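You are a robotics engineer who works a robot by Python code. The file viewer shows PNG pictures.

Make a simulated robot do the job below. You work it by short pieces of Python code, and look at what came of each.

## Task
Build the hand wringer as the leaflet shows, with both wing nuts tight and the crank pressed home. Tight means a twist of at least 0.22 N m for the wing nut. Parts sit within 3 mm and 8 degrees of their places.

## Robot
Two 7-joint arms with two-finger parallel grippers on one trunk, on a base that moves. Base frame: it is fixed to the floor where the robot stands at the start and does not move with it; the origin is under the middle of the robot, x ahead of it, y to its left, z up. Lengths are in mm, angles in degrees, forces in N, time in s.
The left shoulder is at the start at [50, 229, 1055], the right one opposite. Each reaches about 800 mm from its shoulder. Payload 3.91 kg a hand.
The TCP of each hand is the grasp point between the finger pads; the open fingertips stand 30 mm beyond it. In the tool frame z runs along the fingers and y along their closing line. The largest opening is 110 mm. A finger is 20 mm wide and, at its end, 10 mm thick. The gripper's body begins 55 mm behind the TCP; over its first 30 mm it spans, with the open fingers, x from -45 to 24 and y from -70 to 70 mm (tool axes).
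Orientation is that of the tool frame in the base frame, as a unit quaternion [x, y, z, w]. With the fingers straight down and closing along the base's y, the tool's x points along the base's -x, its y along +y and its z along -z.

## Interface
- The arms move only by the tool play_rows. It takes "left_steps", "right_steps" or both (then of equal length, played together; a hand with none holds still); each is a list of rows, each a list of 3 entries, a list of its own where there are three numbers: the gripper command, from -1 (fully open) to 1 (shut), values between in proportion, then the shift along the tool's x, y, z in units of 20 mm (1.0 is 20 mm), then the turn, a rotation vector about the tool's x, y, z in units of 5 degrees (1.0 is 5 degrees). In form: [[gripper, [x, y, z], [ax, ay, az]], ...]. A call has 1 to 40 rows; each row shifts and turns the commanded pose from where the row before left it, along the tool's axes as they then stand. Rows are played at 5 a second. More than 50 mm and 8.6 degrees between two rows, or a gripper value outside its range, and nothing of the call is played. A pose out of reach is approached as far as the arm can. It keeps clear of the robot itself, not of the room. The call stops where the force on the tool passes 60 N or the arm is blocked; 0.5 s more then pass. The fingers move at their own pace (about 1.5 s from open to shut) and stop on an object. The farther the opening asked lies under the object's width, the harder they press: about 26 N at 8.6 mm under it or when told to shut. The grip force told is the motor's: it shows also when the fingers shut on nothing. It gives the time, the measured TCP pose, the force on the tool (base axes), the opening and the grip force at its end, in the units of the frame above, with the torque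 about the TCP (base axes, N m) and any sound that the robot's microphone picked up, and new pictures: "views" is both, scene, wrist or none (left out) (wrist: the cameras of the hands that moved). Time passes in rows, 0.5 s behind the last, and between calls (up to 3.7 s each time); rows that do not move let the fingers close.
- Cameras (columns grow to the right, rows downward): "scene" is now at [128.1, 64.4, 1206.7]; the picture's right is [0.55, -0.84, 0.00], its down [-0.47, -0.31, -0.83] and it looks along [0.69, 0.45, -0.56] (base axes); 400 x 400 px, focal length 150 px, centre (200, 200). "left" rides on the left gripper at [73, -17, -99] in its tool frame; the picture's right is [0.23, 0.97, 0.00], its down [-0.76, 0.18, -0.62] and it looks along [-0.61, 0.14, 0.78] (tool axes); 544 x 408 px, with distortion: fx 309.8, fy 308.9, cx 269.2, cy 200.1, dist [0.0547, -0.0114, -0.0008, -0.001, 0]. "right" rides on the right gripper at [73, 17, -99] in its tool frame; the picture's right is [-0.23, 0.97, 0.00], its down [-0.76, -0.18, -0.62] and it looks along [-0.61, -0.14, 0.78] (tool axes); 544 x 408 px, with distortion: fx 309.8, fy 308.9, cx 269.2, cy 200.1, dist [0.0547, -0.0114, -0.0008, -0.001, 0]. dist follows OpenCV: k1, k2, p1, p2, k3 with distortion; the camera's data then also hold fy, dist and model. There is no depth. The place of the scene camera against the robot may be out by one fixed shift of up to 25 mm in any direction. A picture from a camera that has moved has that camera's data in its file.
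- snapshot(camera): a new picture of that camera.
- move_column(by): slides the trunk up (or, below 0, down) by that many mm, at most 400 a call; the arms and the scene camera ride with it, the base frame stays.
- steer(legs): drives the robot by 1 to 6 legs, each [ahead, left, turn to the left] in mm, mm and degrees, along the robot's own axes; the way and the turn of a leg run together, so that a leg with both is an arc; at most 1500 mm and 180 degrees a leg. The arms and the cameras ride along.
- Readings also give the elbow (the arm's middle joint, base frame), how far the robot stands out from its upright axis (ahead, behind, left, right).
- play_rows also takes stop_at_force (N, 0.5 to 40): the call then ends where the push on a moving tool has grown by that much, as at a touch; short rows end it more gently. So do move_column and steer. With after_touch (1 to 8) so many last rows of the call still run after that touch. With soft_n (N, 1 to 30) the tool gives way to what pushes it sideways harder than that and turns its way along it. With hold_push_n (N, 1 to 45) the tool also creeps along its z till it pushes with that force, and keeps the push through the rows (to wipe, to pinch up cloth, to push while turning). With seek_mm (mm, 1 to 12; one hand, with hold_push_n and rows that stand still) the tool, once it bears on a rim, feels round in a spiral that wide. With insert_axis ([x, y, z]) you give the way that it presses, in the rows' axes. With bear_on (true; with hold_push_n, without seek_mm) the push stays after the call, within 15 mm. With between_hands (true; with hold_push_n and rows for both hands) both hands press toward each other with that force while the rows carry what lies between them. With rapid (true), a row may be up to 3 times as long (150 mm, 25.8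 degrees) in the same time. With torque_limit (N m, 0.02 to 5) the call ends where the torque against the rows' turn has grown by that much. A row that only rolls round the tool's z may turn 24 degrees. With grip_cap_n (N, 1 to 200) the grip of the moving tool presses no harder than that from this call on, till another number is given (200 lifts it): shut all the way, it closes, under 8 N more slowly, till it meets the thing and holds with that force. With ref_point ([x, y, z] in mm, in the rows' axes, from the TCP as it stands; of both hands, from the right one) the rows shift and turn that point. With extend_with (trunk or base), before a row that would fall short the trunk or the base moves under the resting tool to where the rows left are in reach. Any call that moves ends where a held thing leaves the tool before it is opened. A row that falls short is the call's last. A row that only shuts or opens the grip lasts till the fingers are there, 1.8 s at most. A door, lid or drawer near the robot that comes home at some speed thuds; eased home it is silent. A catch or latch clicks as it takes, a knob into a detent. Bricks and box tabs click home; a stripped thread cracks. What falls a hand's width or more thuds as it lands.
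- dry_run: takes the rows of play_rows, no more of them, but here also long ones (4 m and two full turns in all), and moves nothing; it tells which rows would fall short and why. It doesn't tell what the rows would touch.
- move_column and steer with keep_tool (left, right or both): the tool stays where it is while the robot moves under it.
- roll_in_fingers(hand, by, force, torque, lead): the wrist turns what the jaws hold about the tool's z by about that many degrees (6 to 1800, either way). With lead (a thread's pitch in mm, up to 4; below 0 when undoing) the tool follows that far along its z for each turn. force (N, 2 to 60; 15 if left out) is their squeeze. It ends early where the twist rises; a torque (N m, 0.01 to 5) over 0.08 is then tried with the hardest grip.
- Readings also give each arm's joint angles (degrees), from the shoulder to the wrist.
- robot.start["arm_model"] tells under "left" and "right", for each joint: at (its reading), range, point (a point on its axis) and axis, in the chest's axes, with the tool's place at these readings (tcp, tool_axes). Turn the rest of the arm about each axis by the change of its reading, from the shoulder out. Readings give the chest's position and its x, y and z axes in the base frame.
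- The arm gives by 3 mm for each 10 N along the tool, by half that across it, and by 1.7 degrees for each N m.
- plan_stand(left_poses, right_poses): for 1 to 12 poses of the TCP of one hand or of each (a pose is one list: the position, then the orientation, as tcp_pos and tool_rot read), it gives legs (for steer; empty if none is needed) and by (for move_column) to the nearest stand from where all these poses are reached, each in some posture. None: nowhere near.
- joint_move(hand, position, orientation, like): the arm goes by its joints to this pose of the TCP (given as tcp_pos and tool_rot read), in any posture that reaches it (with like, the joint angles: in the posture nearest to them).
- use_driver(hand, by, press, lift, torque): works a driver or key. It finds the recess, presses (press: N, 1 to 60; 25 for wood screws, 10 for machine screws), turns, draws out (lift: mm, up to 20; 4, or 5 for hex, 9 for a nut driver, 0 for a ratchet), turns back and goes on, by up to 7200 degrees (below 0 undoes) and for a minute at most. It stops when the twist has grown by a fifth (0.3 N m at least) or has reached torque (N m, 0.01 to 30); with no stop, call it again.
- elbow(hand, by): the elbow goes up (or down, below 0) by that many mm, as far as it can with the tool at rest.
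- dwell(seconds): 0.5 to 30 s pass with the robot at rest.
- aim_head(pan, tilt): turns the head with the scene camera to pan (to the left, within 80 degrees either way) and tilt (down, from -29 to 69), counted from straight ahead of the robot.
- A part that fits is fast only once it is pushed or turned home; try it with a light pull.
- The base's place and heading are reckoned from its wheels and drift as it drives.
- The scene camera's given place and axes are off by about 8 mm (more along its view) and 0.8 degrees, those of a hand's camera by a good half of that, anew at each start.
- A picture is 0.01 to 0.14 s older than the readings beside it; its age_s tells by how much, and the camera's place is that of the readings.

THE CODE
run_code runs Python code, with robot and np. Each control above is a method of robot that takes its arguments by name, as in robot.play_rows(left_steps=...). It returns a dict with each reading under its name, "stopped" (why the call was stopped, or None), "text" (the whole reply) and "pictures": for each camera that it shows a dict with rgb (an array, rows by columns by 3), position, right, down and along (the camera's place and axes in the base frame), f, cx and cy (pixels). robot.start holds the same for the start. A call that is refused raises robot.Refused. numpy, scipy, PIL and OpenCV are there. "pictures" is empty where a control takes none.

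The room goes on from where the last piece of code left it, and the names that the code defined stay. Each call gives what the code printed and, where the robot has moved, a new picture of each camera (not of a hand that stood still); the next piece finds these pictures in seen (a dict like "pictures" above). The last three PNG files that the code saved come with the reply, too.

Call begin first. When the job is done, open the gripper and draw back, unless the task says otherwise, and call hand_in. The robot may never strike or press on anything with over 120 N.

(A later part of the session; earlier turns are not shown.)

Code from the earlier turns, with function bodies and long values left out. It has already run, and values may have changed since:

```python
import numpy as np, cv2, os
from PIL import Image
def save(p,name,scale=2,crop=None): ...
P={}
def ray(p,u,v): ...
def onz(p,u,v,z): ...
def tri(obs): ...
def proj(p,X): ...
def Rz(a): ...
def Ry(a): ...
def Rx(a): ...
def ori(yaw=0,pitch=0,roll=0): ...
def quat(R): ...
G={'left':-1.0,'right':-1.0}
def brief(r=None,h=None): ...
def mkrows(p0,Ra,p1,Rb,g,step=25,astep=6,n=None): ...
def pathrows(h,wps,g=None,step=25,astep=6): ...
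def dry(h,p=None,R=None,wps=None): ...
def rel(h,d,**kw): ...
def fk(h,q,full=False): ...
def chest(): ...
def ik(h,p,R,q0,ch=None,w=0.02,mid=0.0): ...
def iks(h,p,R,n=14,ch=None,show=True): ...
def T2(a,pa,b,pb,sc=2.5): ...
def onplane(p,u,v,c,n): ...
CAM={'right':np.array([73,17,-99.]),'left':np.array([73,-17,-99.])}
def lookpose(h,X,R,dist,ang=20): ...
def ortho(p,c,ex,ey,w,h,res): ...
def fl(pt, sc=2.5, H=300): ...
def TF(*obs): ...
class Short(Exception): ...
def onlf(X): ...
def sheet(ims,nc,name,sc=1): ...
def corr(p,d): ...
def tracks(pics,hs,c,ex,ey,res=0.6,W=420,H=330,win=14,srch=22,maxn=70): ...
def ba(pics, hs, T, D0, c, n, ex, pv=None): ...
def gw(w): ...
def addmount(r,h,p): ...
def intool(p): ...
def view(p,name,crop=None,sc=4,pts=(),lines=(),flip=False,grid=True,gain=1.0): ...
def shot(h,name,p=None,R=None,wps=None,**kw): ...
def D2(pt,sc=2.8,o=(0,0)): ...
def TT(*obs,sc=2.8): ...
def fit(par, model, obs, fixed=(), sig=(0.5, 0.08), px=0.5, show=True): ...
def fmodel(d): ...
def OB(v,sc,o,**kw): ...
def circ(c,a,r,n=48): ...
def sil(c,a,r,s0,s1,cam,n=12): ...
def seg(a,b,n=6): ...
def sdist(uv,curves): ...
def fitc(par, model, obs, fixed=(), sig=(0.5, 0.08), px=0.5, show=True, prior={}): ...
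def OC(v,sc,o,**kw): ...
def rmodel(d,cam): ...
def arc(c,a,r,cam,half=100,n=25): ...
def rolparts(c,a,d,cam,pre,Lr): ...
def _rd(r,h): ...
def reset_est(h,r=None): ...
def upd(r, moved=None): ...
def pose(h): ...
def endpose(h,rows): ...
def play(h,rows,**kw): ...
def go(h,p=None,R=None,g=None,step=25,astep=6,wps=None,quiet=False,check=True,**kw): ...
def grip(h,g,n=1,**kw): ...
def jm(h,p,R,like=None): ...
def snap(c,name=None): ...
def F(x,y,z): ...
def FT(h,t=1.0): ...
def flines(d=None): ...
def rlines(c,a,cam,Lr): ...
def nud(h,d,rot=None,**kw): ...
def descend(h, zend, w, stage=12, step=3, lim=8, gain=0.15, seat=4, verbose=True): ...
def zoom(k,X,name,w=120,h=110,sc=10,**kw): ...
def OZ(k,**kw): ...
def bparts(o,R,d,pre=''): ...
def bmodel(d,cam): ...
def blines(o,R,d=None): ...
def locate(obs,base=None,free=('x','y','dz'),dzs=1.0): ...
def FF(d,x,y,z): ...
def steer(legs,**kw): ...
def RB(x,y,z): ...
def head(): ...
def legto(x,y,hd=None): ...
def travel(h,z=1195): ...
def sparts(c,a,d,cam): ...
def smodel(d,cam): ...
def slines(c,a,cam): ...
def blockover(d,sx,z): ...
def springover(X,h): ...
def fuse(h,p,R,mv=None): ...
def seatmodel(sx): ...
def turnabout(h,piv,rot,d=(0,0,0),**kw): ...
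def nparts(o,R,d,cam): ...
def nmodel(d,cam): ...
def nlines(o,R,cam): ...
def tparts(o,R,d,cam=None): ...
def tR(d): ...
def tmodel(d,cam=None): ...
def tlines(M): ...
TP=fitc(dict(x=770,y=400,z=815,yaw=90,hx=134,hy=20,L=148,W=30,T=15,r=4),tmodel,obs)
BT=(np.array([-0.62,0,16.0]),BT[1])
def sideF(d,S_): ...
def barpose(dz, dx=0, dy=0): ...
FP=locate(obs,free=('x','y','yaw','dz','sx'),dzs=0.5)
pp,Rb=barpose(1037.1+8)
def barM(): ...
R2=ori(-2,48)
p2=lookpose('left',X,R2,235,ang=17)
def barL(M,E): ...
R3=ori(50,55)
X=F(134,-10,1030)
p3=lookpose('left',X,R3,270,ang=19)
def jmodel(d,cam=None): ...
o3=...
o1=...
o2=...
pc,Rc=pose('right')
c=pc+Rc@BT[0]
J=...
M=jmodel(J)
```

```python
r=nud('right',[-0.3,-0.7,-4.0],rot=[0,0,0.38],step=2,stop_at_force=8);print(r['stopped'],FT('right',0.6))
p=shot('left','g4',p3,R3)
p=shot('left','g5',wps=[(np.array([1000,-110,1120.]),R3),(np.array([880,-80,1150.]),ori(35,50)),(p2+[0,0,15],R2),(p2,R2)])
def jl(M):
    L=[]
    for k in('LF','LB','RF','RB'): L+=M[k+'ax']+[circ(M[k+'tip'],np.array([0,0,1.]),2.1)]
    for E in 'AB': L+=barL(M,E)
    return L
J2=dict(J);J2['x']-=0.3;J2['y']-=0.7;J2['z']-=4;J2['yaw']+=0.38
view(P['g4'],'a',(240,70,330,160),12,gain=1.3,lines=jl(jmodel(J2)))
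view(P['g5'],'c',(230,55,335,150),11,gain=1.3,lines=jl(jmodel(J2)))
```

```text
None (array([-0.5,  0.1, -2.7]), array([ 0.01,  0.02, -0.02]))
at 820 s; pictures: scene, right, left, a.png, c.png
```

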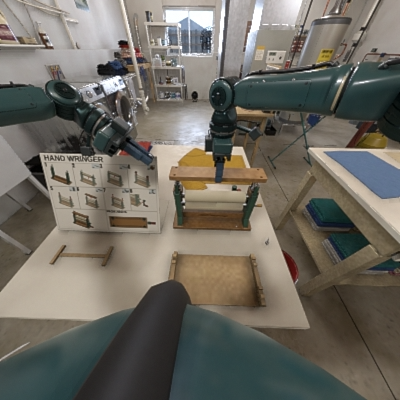

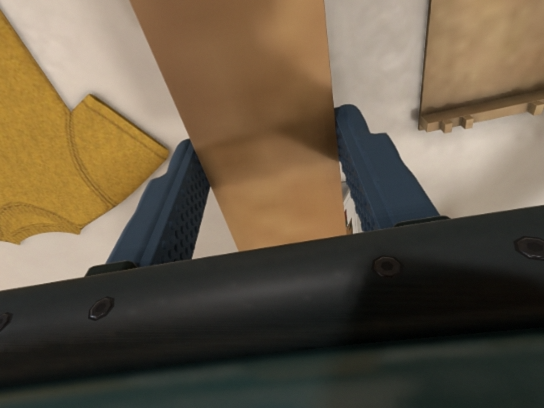

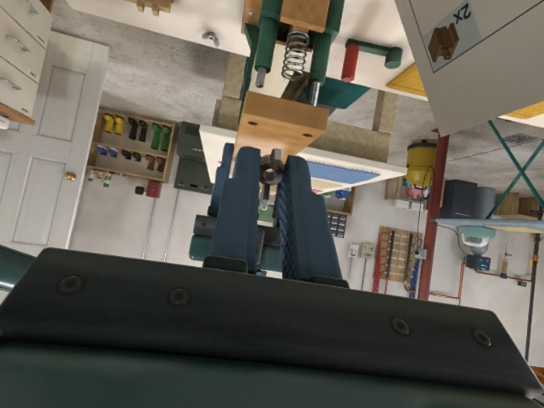

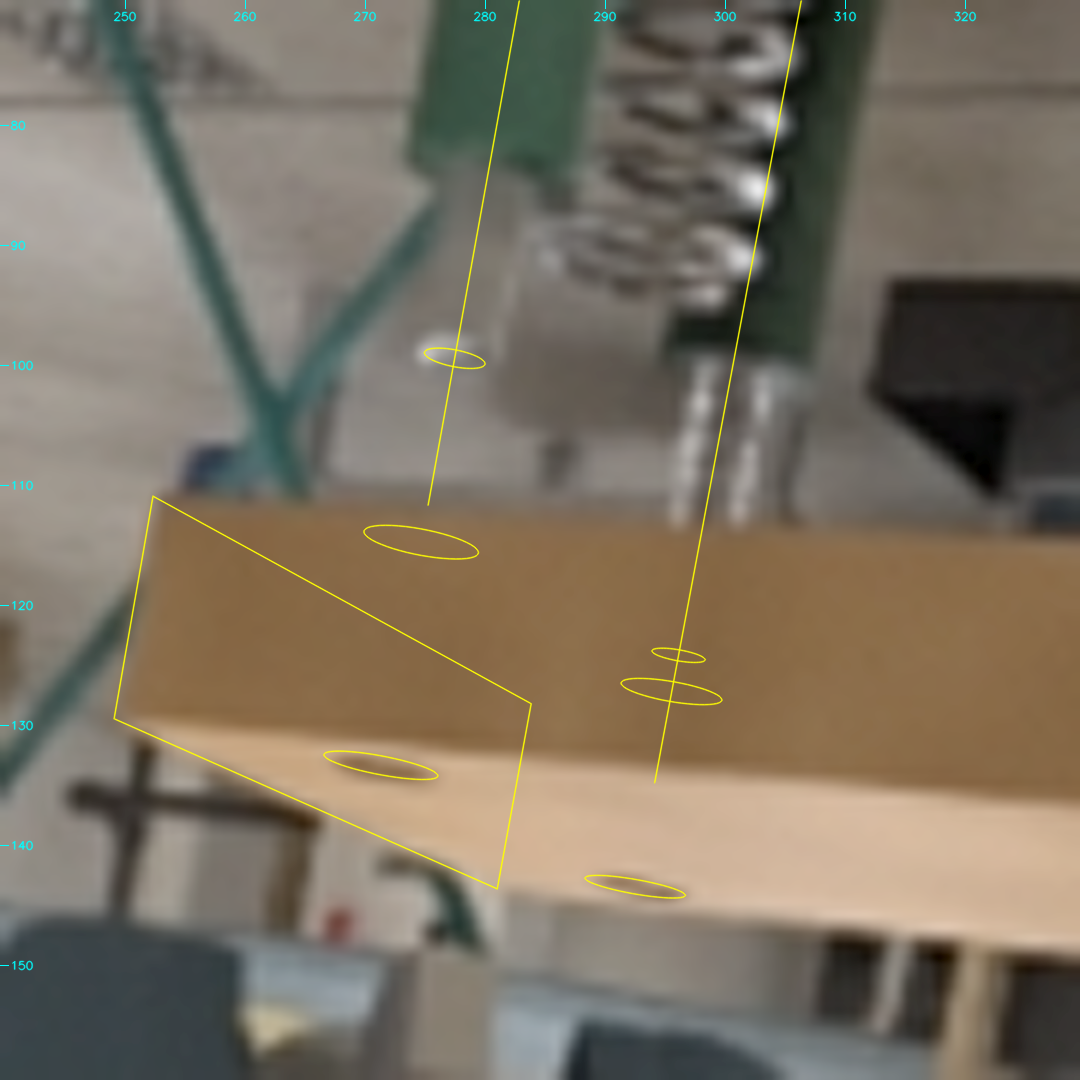

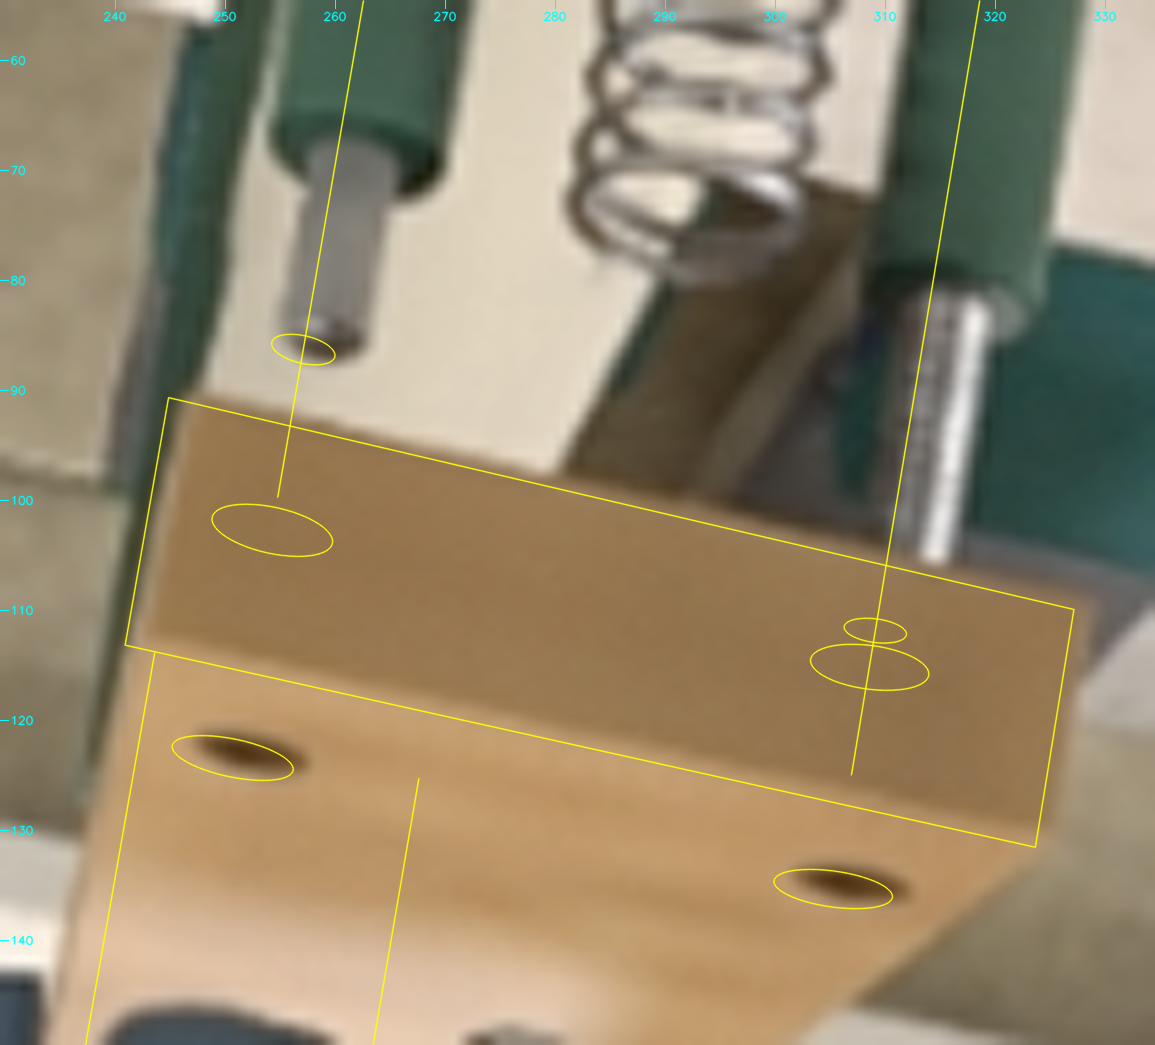

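```python
print(pose('right')[0])
res=descend('right',1042,-2.5,stage=5,step=1.5,lim=7,seat=4);print(res,pose('right')[0])
p=snap('left','g6');view(p,'a',(200,0,380,150),6)
```

```text
[1083.91   44.26 1071.87]
[1084.06   44.25 1066.96] F [ 0.4  0.3 -1.9] T [ 0.    0.02 -0.03] 
[1083.95   44.22 1062.  ] F [ 1.3  0.9 -2.2] T [-0.05 -0.01 -0.02] 
[1084.09   44.28 1056.91] F [ 1.2  0.8 -1. ] T [0.   0.03 0.02] 
[1084.06   44.4  1052.  ] F [ 0.8  0.4 -1.6] T [ 0.02  0.02 -0.06] 
[1083.95   44.27 1047.02] F [-1.   0.2 -1.6] T [ 0.02  0.02 -0.01] 
right p [1082.9, 42.4, 1047.0] z [0.002, -0.0, -1.0] y [-0.038, -0.999, -0.0] F [-0.5, 0.1, -0.1] T [0.05, 0.01, 0.02] w 57.4 g 26.1 q [103.2, 15.7, -108.1, 73.2, 106.6, -80.4, -35.5]
STOPPED: stopped in row 4 (right hand): the force on the tool changed by as much as was asked; the commanded pose now lies on the row's line, as far along as the tool got
  > right joints allow a turn about the tool's z of: [220.0, -130.0]
  > stopped in row 4 (right hand): the force on the tool changed by as much as was asked; the commanded pose now lies on the row's line, as far along as the tool got
[1082.9    42.36 1046.96] F [-0.8  2.3 -0.9] T [0.09 0.   0.04] stop
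right p [1082.9, 42.4, 1047.0] z [-0.0, -0.002, -1.0] y [-0.038, -0.999, 0.002] F [-0.6, 0.0, 0.4] T [0.05, 0.04, 0.03] w 57.4 g 26.2 q [103.1, 15.7, -107.9, 73.2, 106.5, -80.5, -35.5]
STOPPED: stopped in row 4 (right hand): the force on the tool changed by as much as was asked; the commanded pose now lies on the row's line, as far along as the tool got
  > right joints allow a turn about the tool's z of: [220.0, -130.0]
  > stopped in row 4 (right hand): the force on the tool changed by as much as was asked; the commanded pose now lies on the row's line, as far along as the tool got
[1082.94   42.4  1047.  ] F [0.5 0.1 0.7] T [0.03 0.03 0.  ] stop
None [1082.94   42.4  1047.  ]
at 834 s; pictures: scene, right, a.png
```

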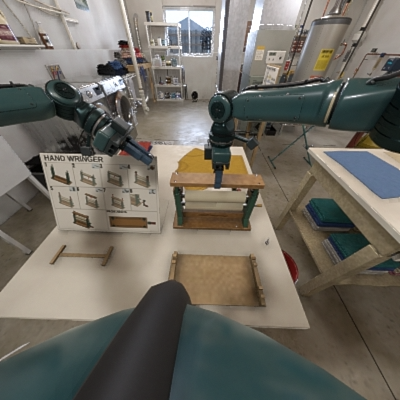

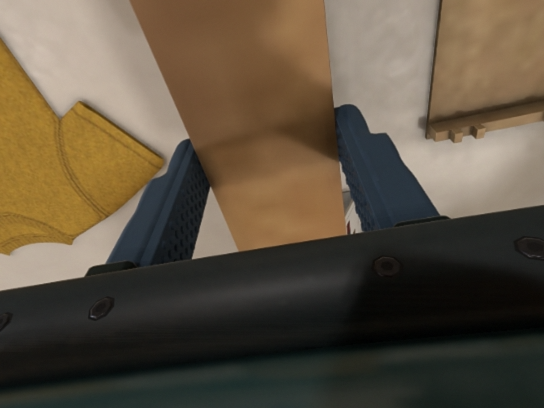

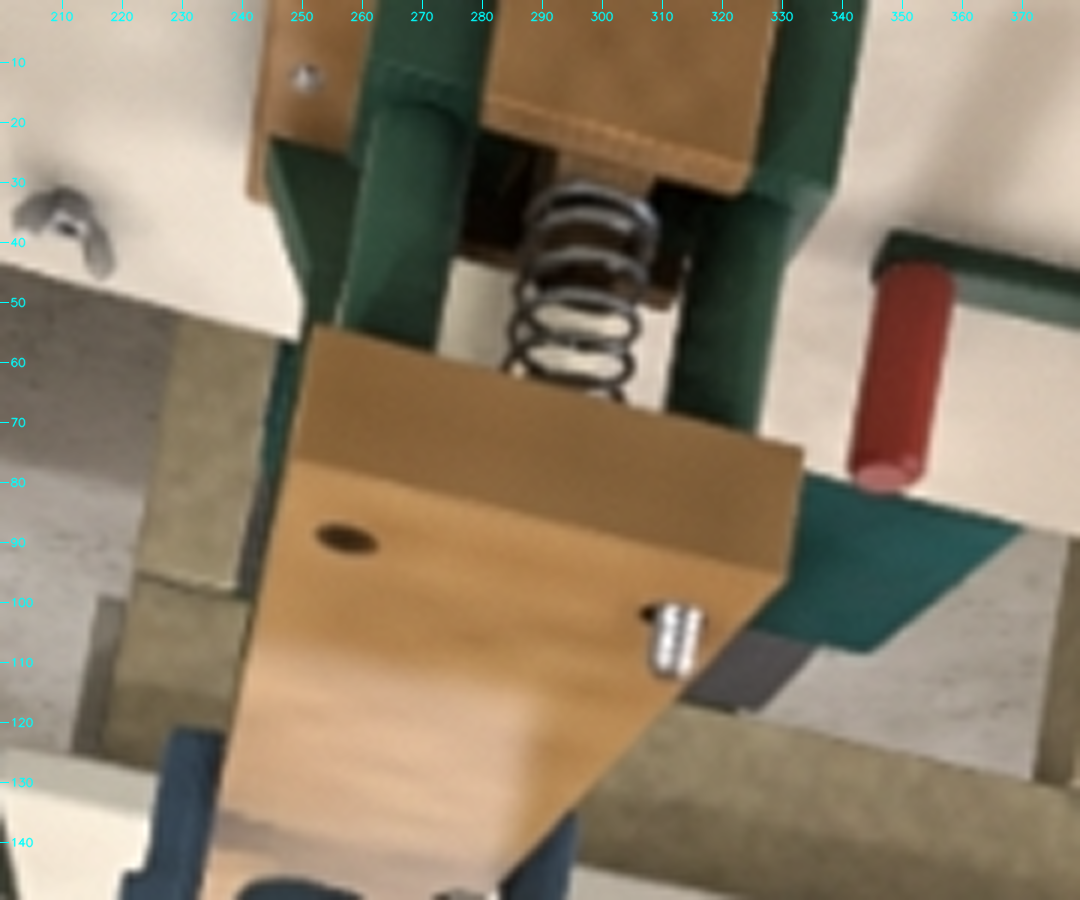

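```python
r=nud('right',[0,0.6,-0.3],step=1);print(FT('right',0.6))
G['right']=gw(74);r=grip('right',gw(74),2);brief(r,'right')
r=nud('right',[0,0,30],step=6,stop_at_force=8);print(r['stopped'])
G['right']=-1
r=go('right',[1120,0,1150],Rb,quiet=True)
p=snap('left','g7');view(p,'a',(200,0,380,150),6)
# look at the right stud with the right camera
R=ori(100,0);X=F(134.7,20.4,1033)
p=shot('right','h1',lookpose('right',X,R,190,ang=24),R);brief(None,'right')
zoom('h1',X,'b',w=200,h=170,sc=5)
```

```text
(array([-0.6, -0.3,  0.2]), array([0.04, 0.06, 0.01]))
right p [1082.8, 43.8, 1045.9] z [-0.0, -0.002, -1.0] y [-0.038, -0.999, 0.002] F [-0.3, 0.1, -0.6] T [-0.01, 0.0, 0.01] w 73.4 g 0.0 q [103.0, 15.7, -107.9, 73.2, 106.4, -80.4, -35.4]
  > right joints allow a turn about the tool's z of: [220.0, -130.0]
None
right p [1214.5, 55.5, 1105.5] z [-0.004, 0.001, -1.0] y [-0.984, -0.176, 0.004] F [-0.5, -0.8, 0.5] T [0.0, 0.01, 0.0] w 109.4 g 0.0 q [113.3, 30.5, -114.6, 75.0, 112.6, -83.7, 27.0]
at 842 s; pictures: scene, right, a.png, b.png
```

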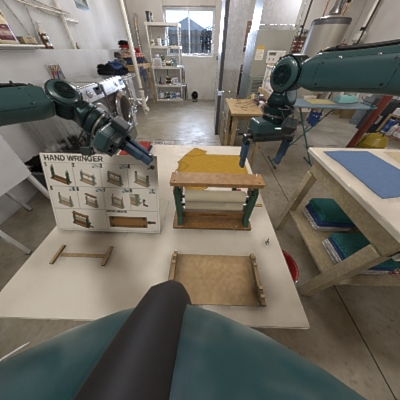

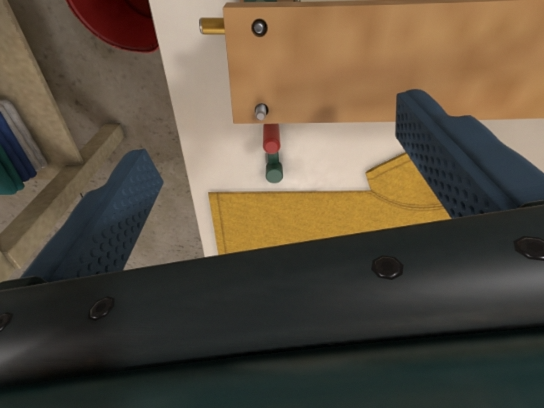

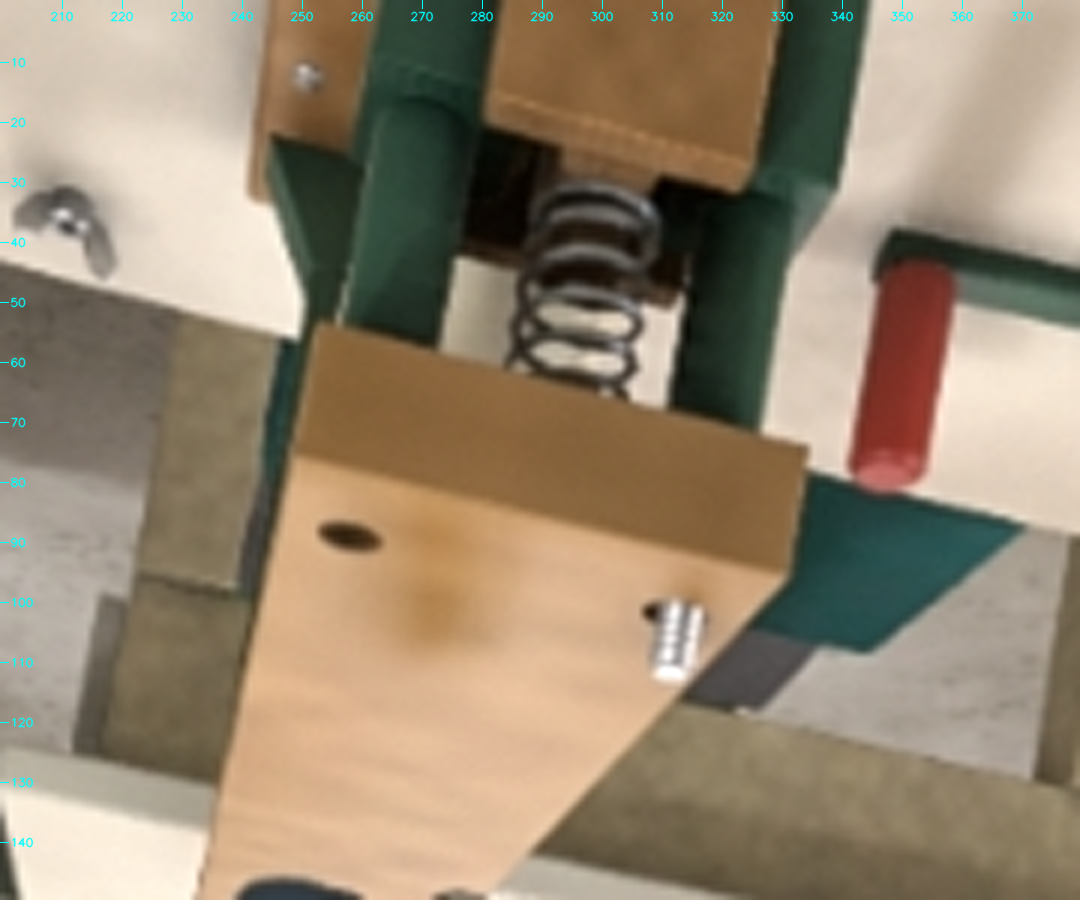

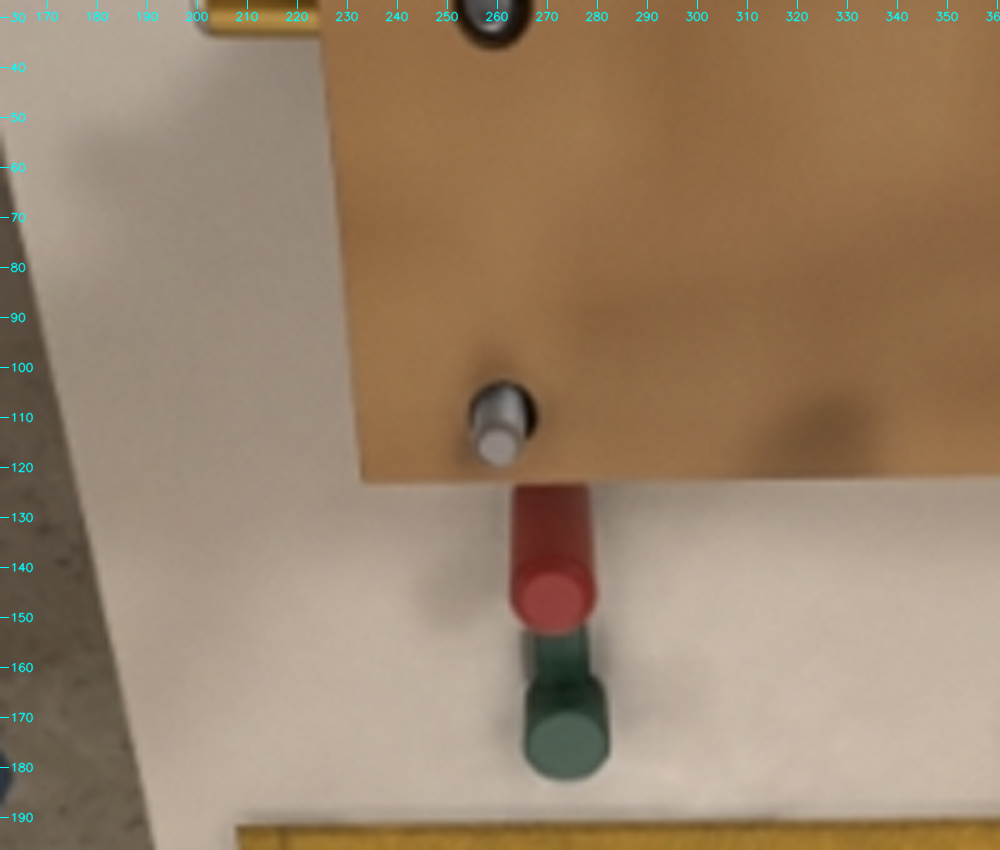

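```python
MJ=jmodel(J);sL=MJ['LBtip'].copy();sR=MJ['RBtip'].copy();print(sL,sR)
r=go('left',wps=[(np.array([880,30,1150.]),ori(45,25)),(sL+[0,0,31.2+25],ori(88,0))],step=20);print(r['left_elbow'])
r=go('left',sL+[0,0,31.2+6],ori(88,0),step=4,stop_at_force=6)
Ro=ori(150,58);po=lookpose('right',sL,Ro,280,ang=20);print(po,po+Ro@CAM['right'])
p=shot('right','o1',wps=[(np.array([1180,-20,1130.]),ori(125,30)),(po,Ro)]);brief(None,'right')
zoom('o1',sL+[0,0,5],'a',w=100,h=90,sc=10)
p=snap('left','l1');q=intool(p);P['t']=q
zoom('t',np.array([0,0,28.]),'b',w=100,h=100,sc=9,lines=nlines([0,0,31.2],np.diag([1,-1,-1.]),q['position']))
```

```text
[ 948.9    69.95 1037.57] [1218.11   58.25 1037.57]
left p [948.8, 70.4, 1094.1] z [0.006, -0.003, -1.0] y [-0.999, 0.034, -0.006] F [1.1, 0.6, -0.6] T [0.0, 0.02, 0.03] w 12.3 g 9.7 q [115.5, 9.4, -124.2, 65.1, 126.4, -76.7, 43.5]
  > left joints allow a turn about the tool's z of: [220.0, -140.0]
[747.6, -147.7, 1341.9]
left p [947.4, 69.9, 1076.3] z [-0.001, 0.001, -1.0] y [-0.999, 0.034, 0.001] F [-0.4, 0.0, -0.8] T [-0.02, 0.01, 0.01] w 12.3 g 9.0 q [112.7, 9.8, -122.7, 65.6, 122.9, -75.9, 44.8]
  > left joints allow a turn about the tool's z of: [220.0, -130.0]
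[1069.77  -19.18 1104.8 ] [1167.48  -95.22 1095.36]
right p [1071.4, -20.4, 1104.8] z [-0.732, 0.427, -0.531] y [-0.502, -0.865, -0.003] F [-0.7, 0.4, 0.4] T [0.01, -0.03, 0.0] w 109.4 g 0.0 q [102.9, 50.8, -107.4, 118.3, 84.1, -22.1, 11.1]
at 851 s; pictures: scene, right, left, a.png, b.png
```

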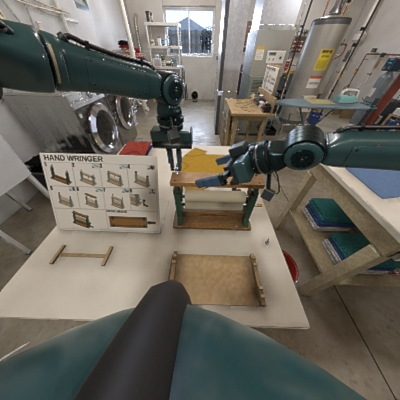

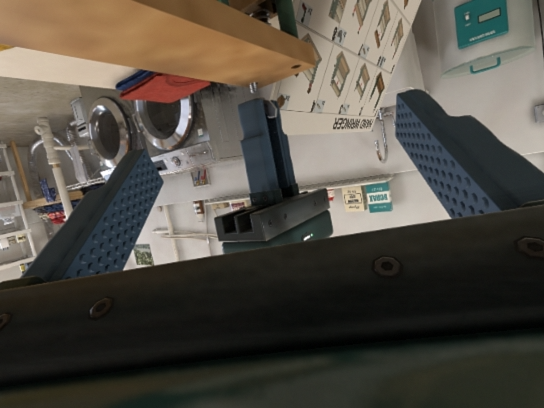

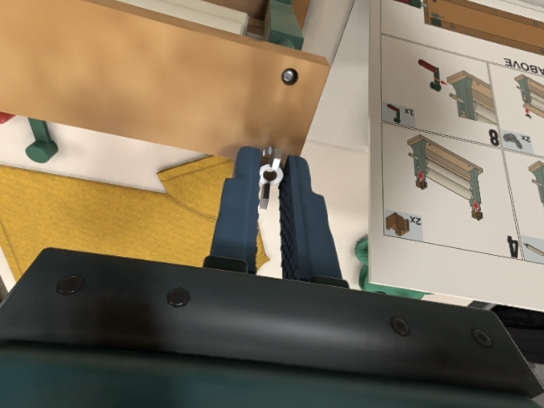

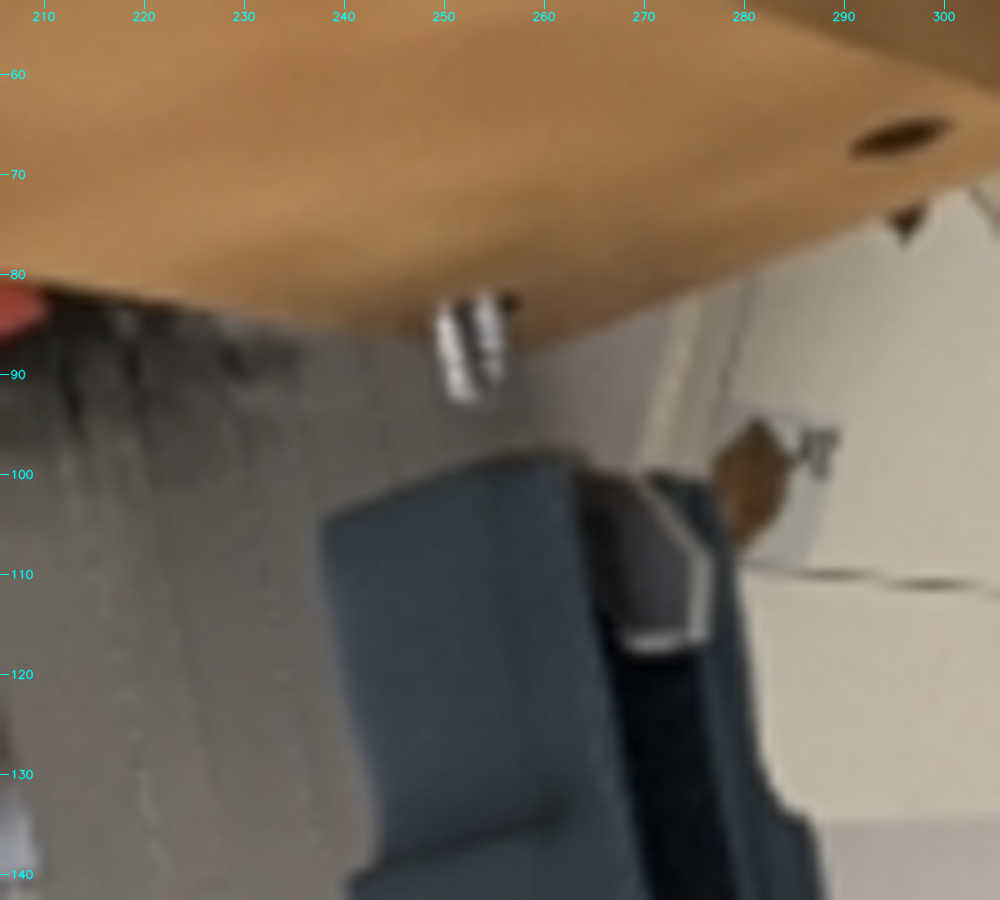

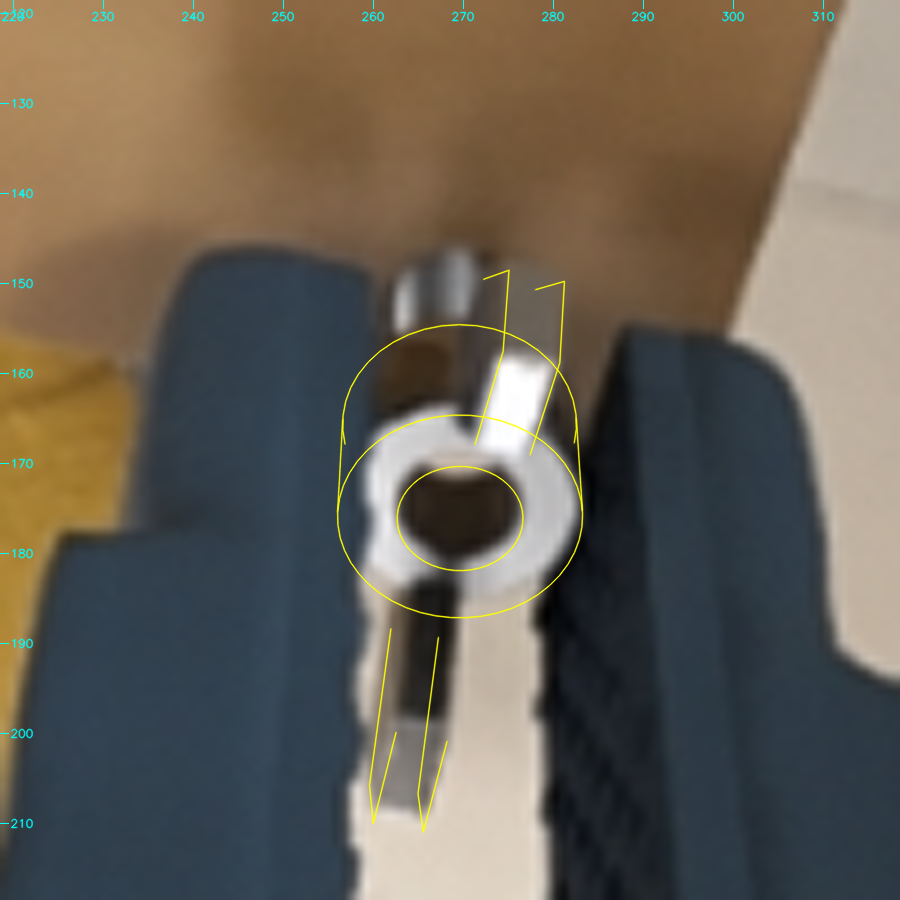

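```python
r=grip('left',1,1,grip_cap_n=20)
pl=pose('left')[0]
def both(k,X,hh='left',oo='right'):
    upd(robot.dwell(seconds=0.5));snap(oo,'o'+k);p=snap(hh,'l'+k);P['t'+k]=intool(p)
    a=zoom('o'+k,X,None,w=64,h=70,sc=9,gain=1.4)
    b=zoom('t'+k,np.array([0,0,28.]),None,w=64,h=70,sc=9,gain=1.2,lines=nlines([0,0,31.2],np.diag([1,-1,-1.]),P['t'+k]['position'])[-5:-4]+[np.array([[0,0,10],[0,0,50.]])])
    return np.hstack([a,b])
r=go('left',pl,ori(53,0),astep=8,quiet=True);i1=both('2',sL+[0,0,10])
r=go('left',pl,ori(143,0),astep=8,quiet=True);i2=both('3',sL+[0,0,10]);brief(r,'left')
Image.fromarray(np.vstack([i1,i2])).save('a.png')
```

```text
left p [948.6, 68.8, 1075.5] z [-0.004, -0.001, -1.0] y [-0.599, -0.8, 0.003] F [0.2, 0.4, -0.5] T [0.03, -0.04, -0.04] w 11.8 g 19.1 q [113.9, 9.0, -124.9, 65.5, 125.3, -74.8, 99.0]
  > left joints allow a turn about the tool's z of: [270.0, -80.0]
at 857 s; pictures: scene, left, a.png
```

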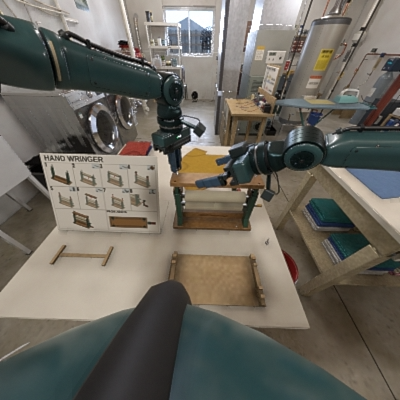

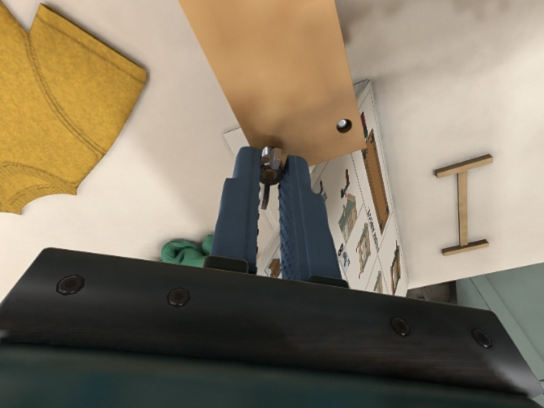

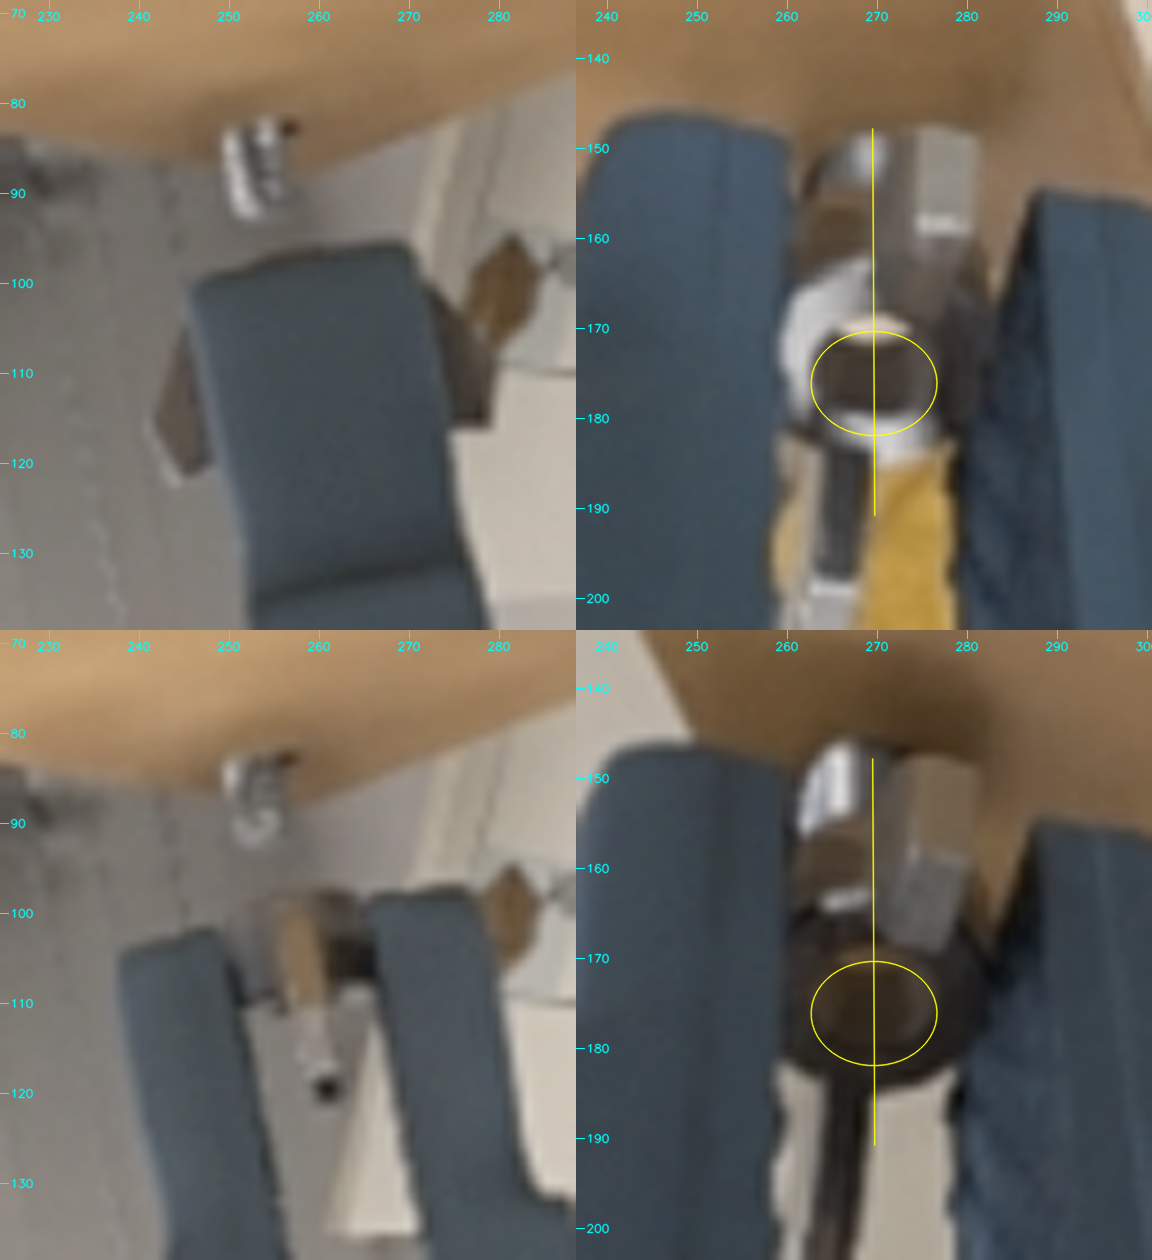

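```python
r=nud('left',[1.0,1.0,-3.5],step=1.5);pl=pose('left')[0];print(pl)
i2=both('5',sL+[0,0,10])
r=go('left',pl,ori(53,0),astep=8,quiet=True);i1=both('4',sL+[0,0,10]);print(pose('left')[0],FT('left',0.5))
Image.fromarray(np.vstack([i1,i2])).save('a.png')
```

```text
[ 949.72   70.96 1071.89]
[ 949.87   70.82 1071.27] (array([0.2, 0.1, 0.8]), array([ 0.  , -0.01,  0.  ]))
at 862 s; pictures: scene, left, a.png
```

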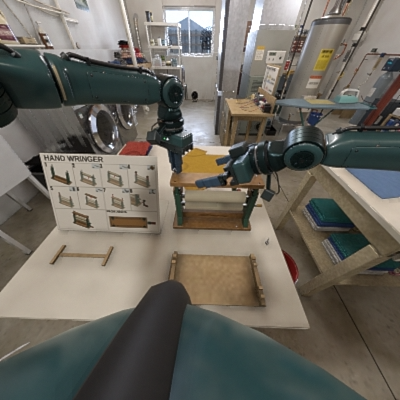

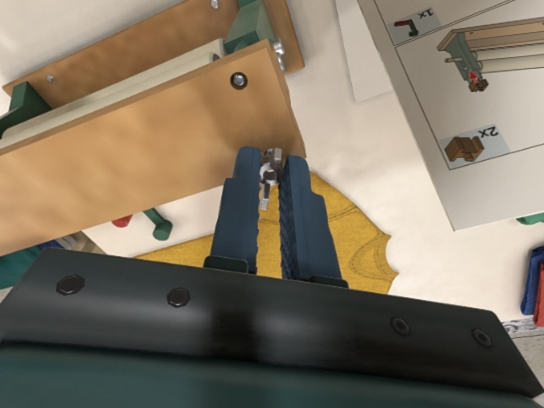

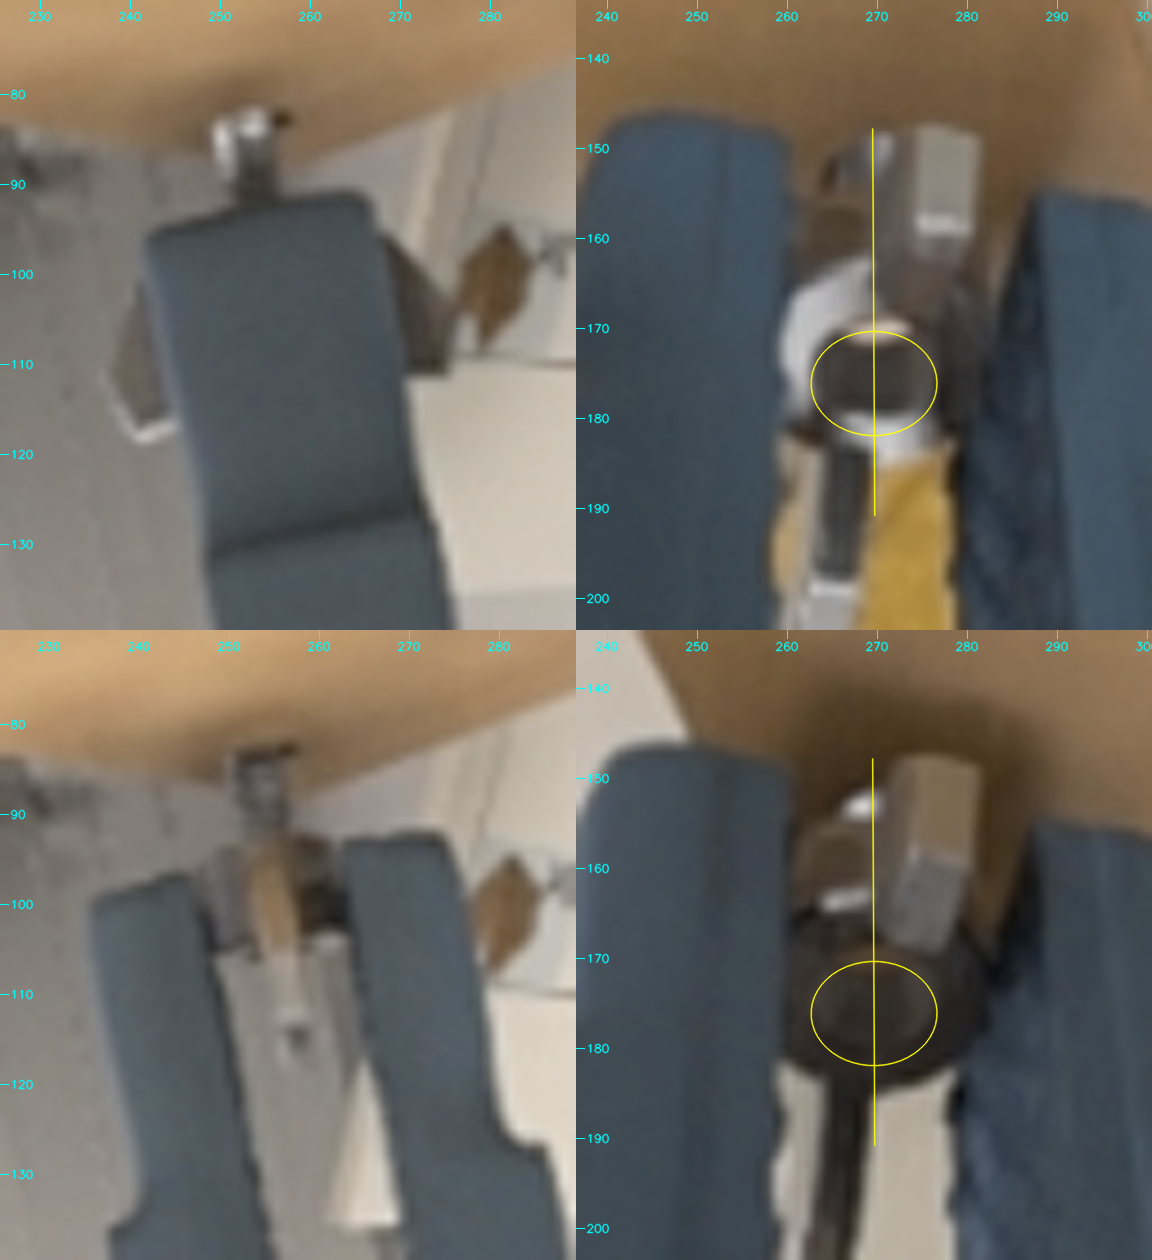

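```python
r=nud('left',[-0.25,0.2,1.0],step=1);pl=pose('left')[0]
r=go('left',pl,ori(143,0),astep=8,quiet=True)
r=go('left',pl,ori(185,0),astep=8);i1=both('6',sL+[0,0,10])
for i in range(9):
    r=nud('left',[0,0,-0.8],step=0.8);f,t=FT('left',0.6);print(pose('left')[0],f,t)
    if f[2]>2.5: break
i2=both('7',sL+[0,0,10])
Image.fromarray(np.vstack([i1,i2])).save('a.png')
```

```text
left p [949.7, 70.1, 1070.8] z [-0.002, -0.002, -1.0] y [0.09, -0.996, 0.002] F [-0.4, 0.8, -0.1] T [-0.01, 0.0, -0.01] w 11.8 g 19.6 q [113.2, 8.8, -124.8, 65.0, 125.0, -74.7, 141.1]
  > left joints allow a turn about the tool's z of: [320.0, -40.0]
[ 949.42   70.77 1070.82] [ 0.2  0.1 -0.1] [ 0.03 -0.02 -0.04]
[ 949.37   70.85 1070.17] [-0.1 -0.3 -0.6] [-0.03  0.01 -0.01]
[ 949.47   70.48 1069.43] [-0.1  0.   0.2] [ 0.   -0.01  0.02]
[ 949.49   70.61 1068.75] [-0.3 -0.2  0. ] [ 0.    0.   -0.02]
[ 949.44   70.48 1068.07] [-1.2  0.8 -2. ] [ 0.07  0.04 -0.05]
[ 949.44   70.48 1067.27] [-0.8 -0.1  0.5] [ 0.03  0.04 -0.01]
[ 949.44   70.48 1066.47] [0.7 0.1 1.6] [0.01 0.02 0.02]
[ 949.44   70.48 1065.67] [-0.1 -0.4  4.2] [ 0.    0.03 -0.06]
at 876 s; pictures: scene, left, a.png
```

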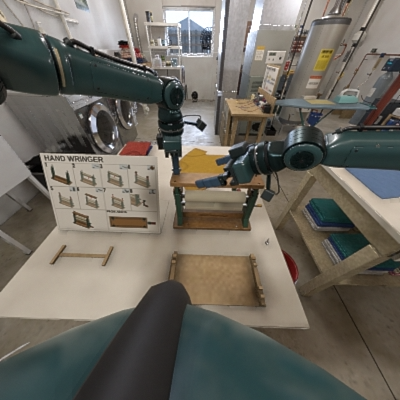

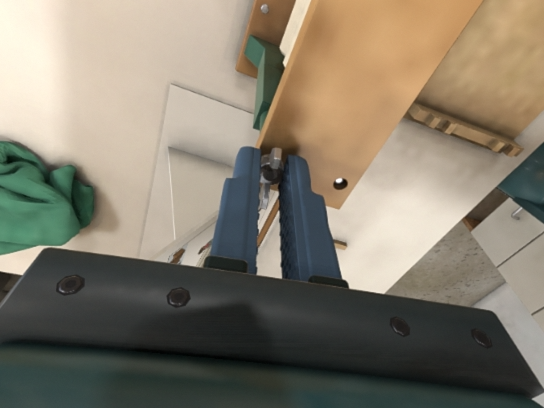

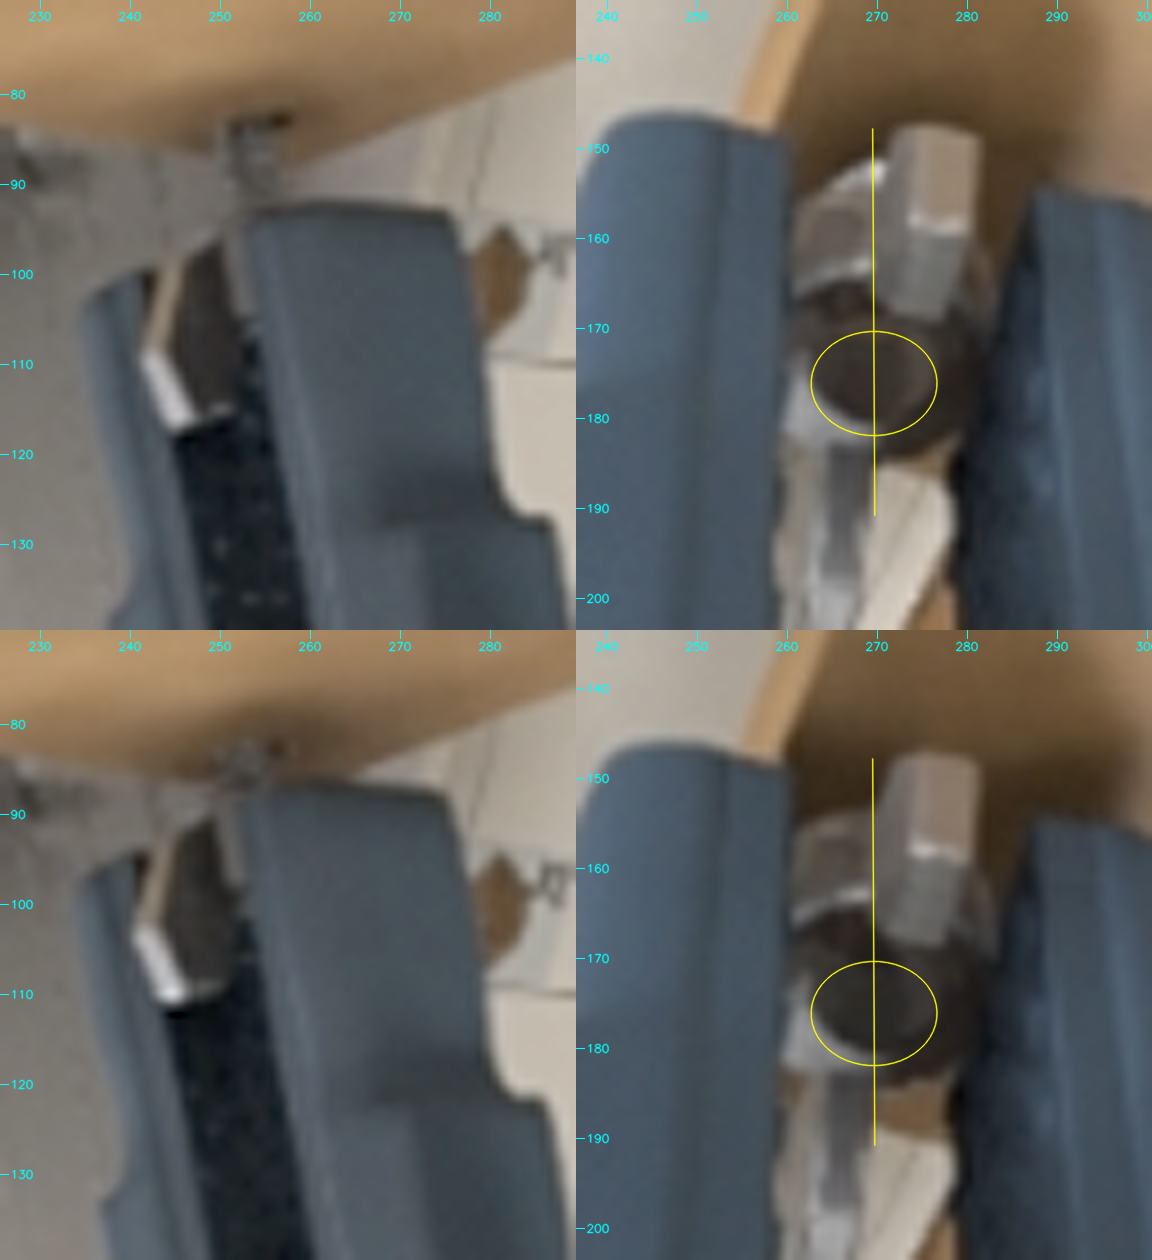

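```python
def yawof(h):
    R=pose(h)[1];return np.degrees(np.arctan2(-R[1,0],-R[0,0]))
def twist(h,ang,a=15,push=None,tl=None,lead=0.0,**kw):
    n=int(np.ceil(abs(ang)/a));rows=[[float(G[h]),[0,0,lead*ang/360/n/20],[0,0,ang/n/5]] for i in range(n)]
    if push: kw['hold_push_n']=push
    if tl: kw['torque_limit']=tl
    r=robot.play_rows(**{h+'_steps':rows},**kw);upd(r,{h:None});return r
for i in range(3):
    r=twist('left',100,a=12.5,push=4,tl=0.15);brief(r,'left');print(yawof('left'),FT('left',0.6))
    if r['stopped']: break
Image.fromarray(both('8',sL+[0,0,10])).save('a.png')
```

```text
left p [948.1, 70.1, 1069.2] z [0.003, 0.003, -1.0] y [-0.997, 0.083, -0.003] F [0.2, 0.1, 3.6] T [-0.03, -0.01, 0.01] w 11.8 g 19.9 q [104.6, 13.3, -108.8, 65.7, 109.5, -82.1, 45.7]
  > left joints allow a turn about the tool's z of: [220.0, -130.0]
85.21822066758548 (array([-0.4, -0.4,  4. ]), array([-0.04,  0.04,  0.01]))
left p [949.3, 70.4, 1067.3] z [0.006, -0.003, -1.0] y [0.26, 0.966, -0.001] F [-0.2, 0.9, 2.3] T [-0.02, 0.02, 0.0] w 11.8 g 19.4 q [98.3, 14.6, -97.5, 65.5, 99.8, -88.4, -53.1]
  > left joints allow a turn about the tool's z of: [120.0, -230.0]
-15.06029366723552 (array([0.4, 0.6, 1.8]), array([-0.01, -0.03,  0.  ]))
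left p [949.4, 70.4, 1067.0] z [0.001, -0.002, -1.0] y [0.907, -0.421, 0.002] F [-0.6, -0.5, 3.7] T [-0.06, -0.01, 0.01] w 11.8 g 19.2 q [94.2, 14.7, -90.1, 65.2, 93.4, -92.7, -152.4]
  > left joints allow a turn about the tool's z of: [20.0, -320.0]
-114.90826517105263 (array([0.1, 0.7, 4.5]), array([-0.01,  0.01,  0.03]))
at 884 s; pictures: scene, left, a.png
```

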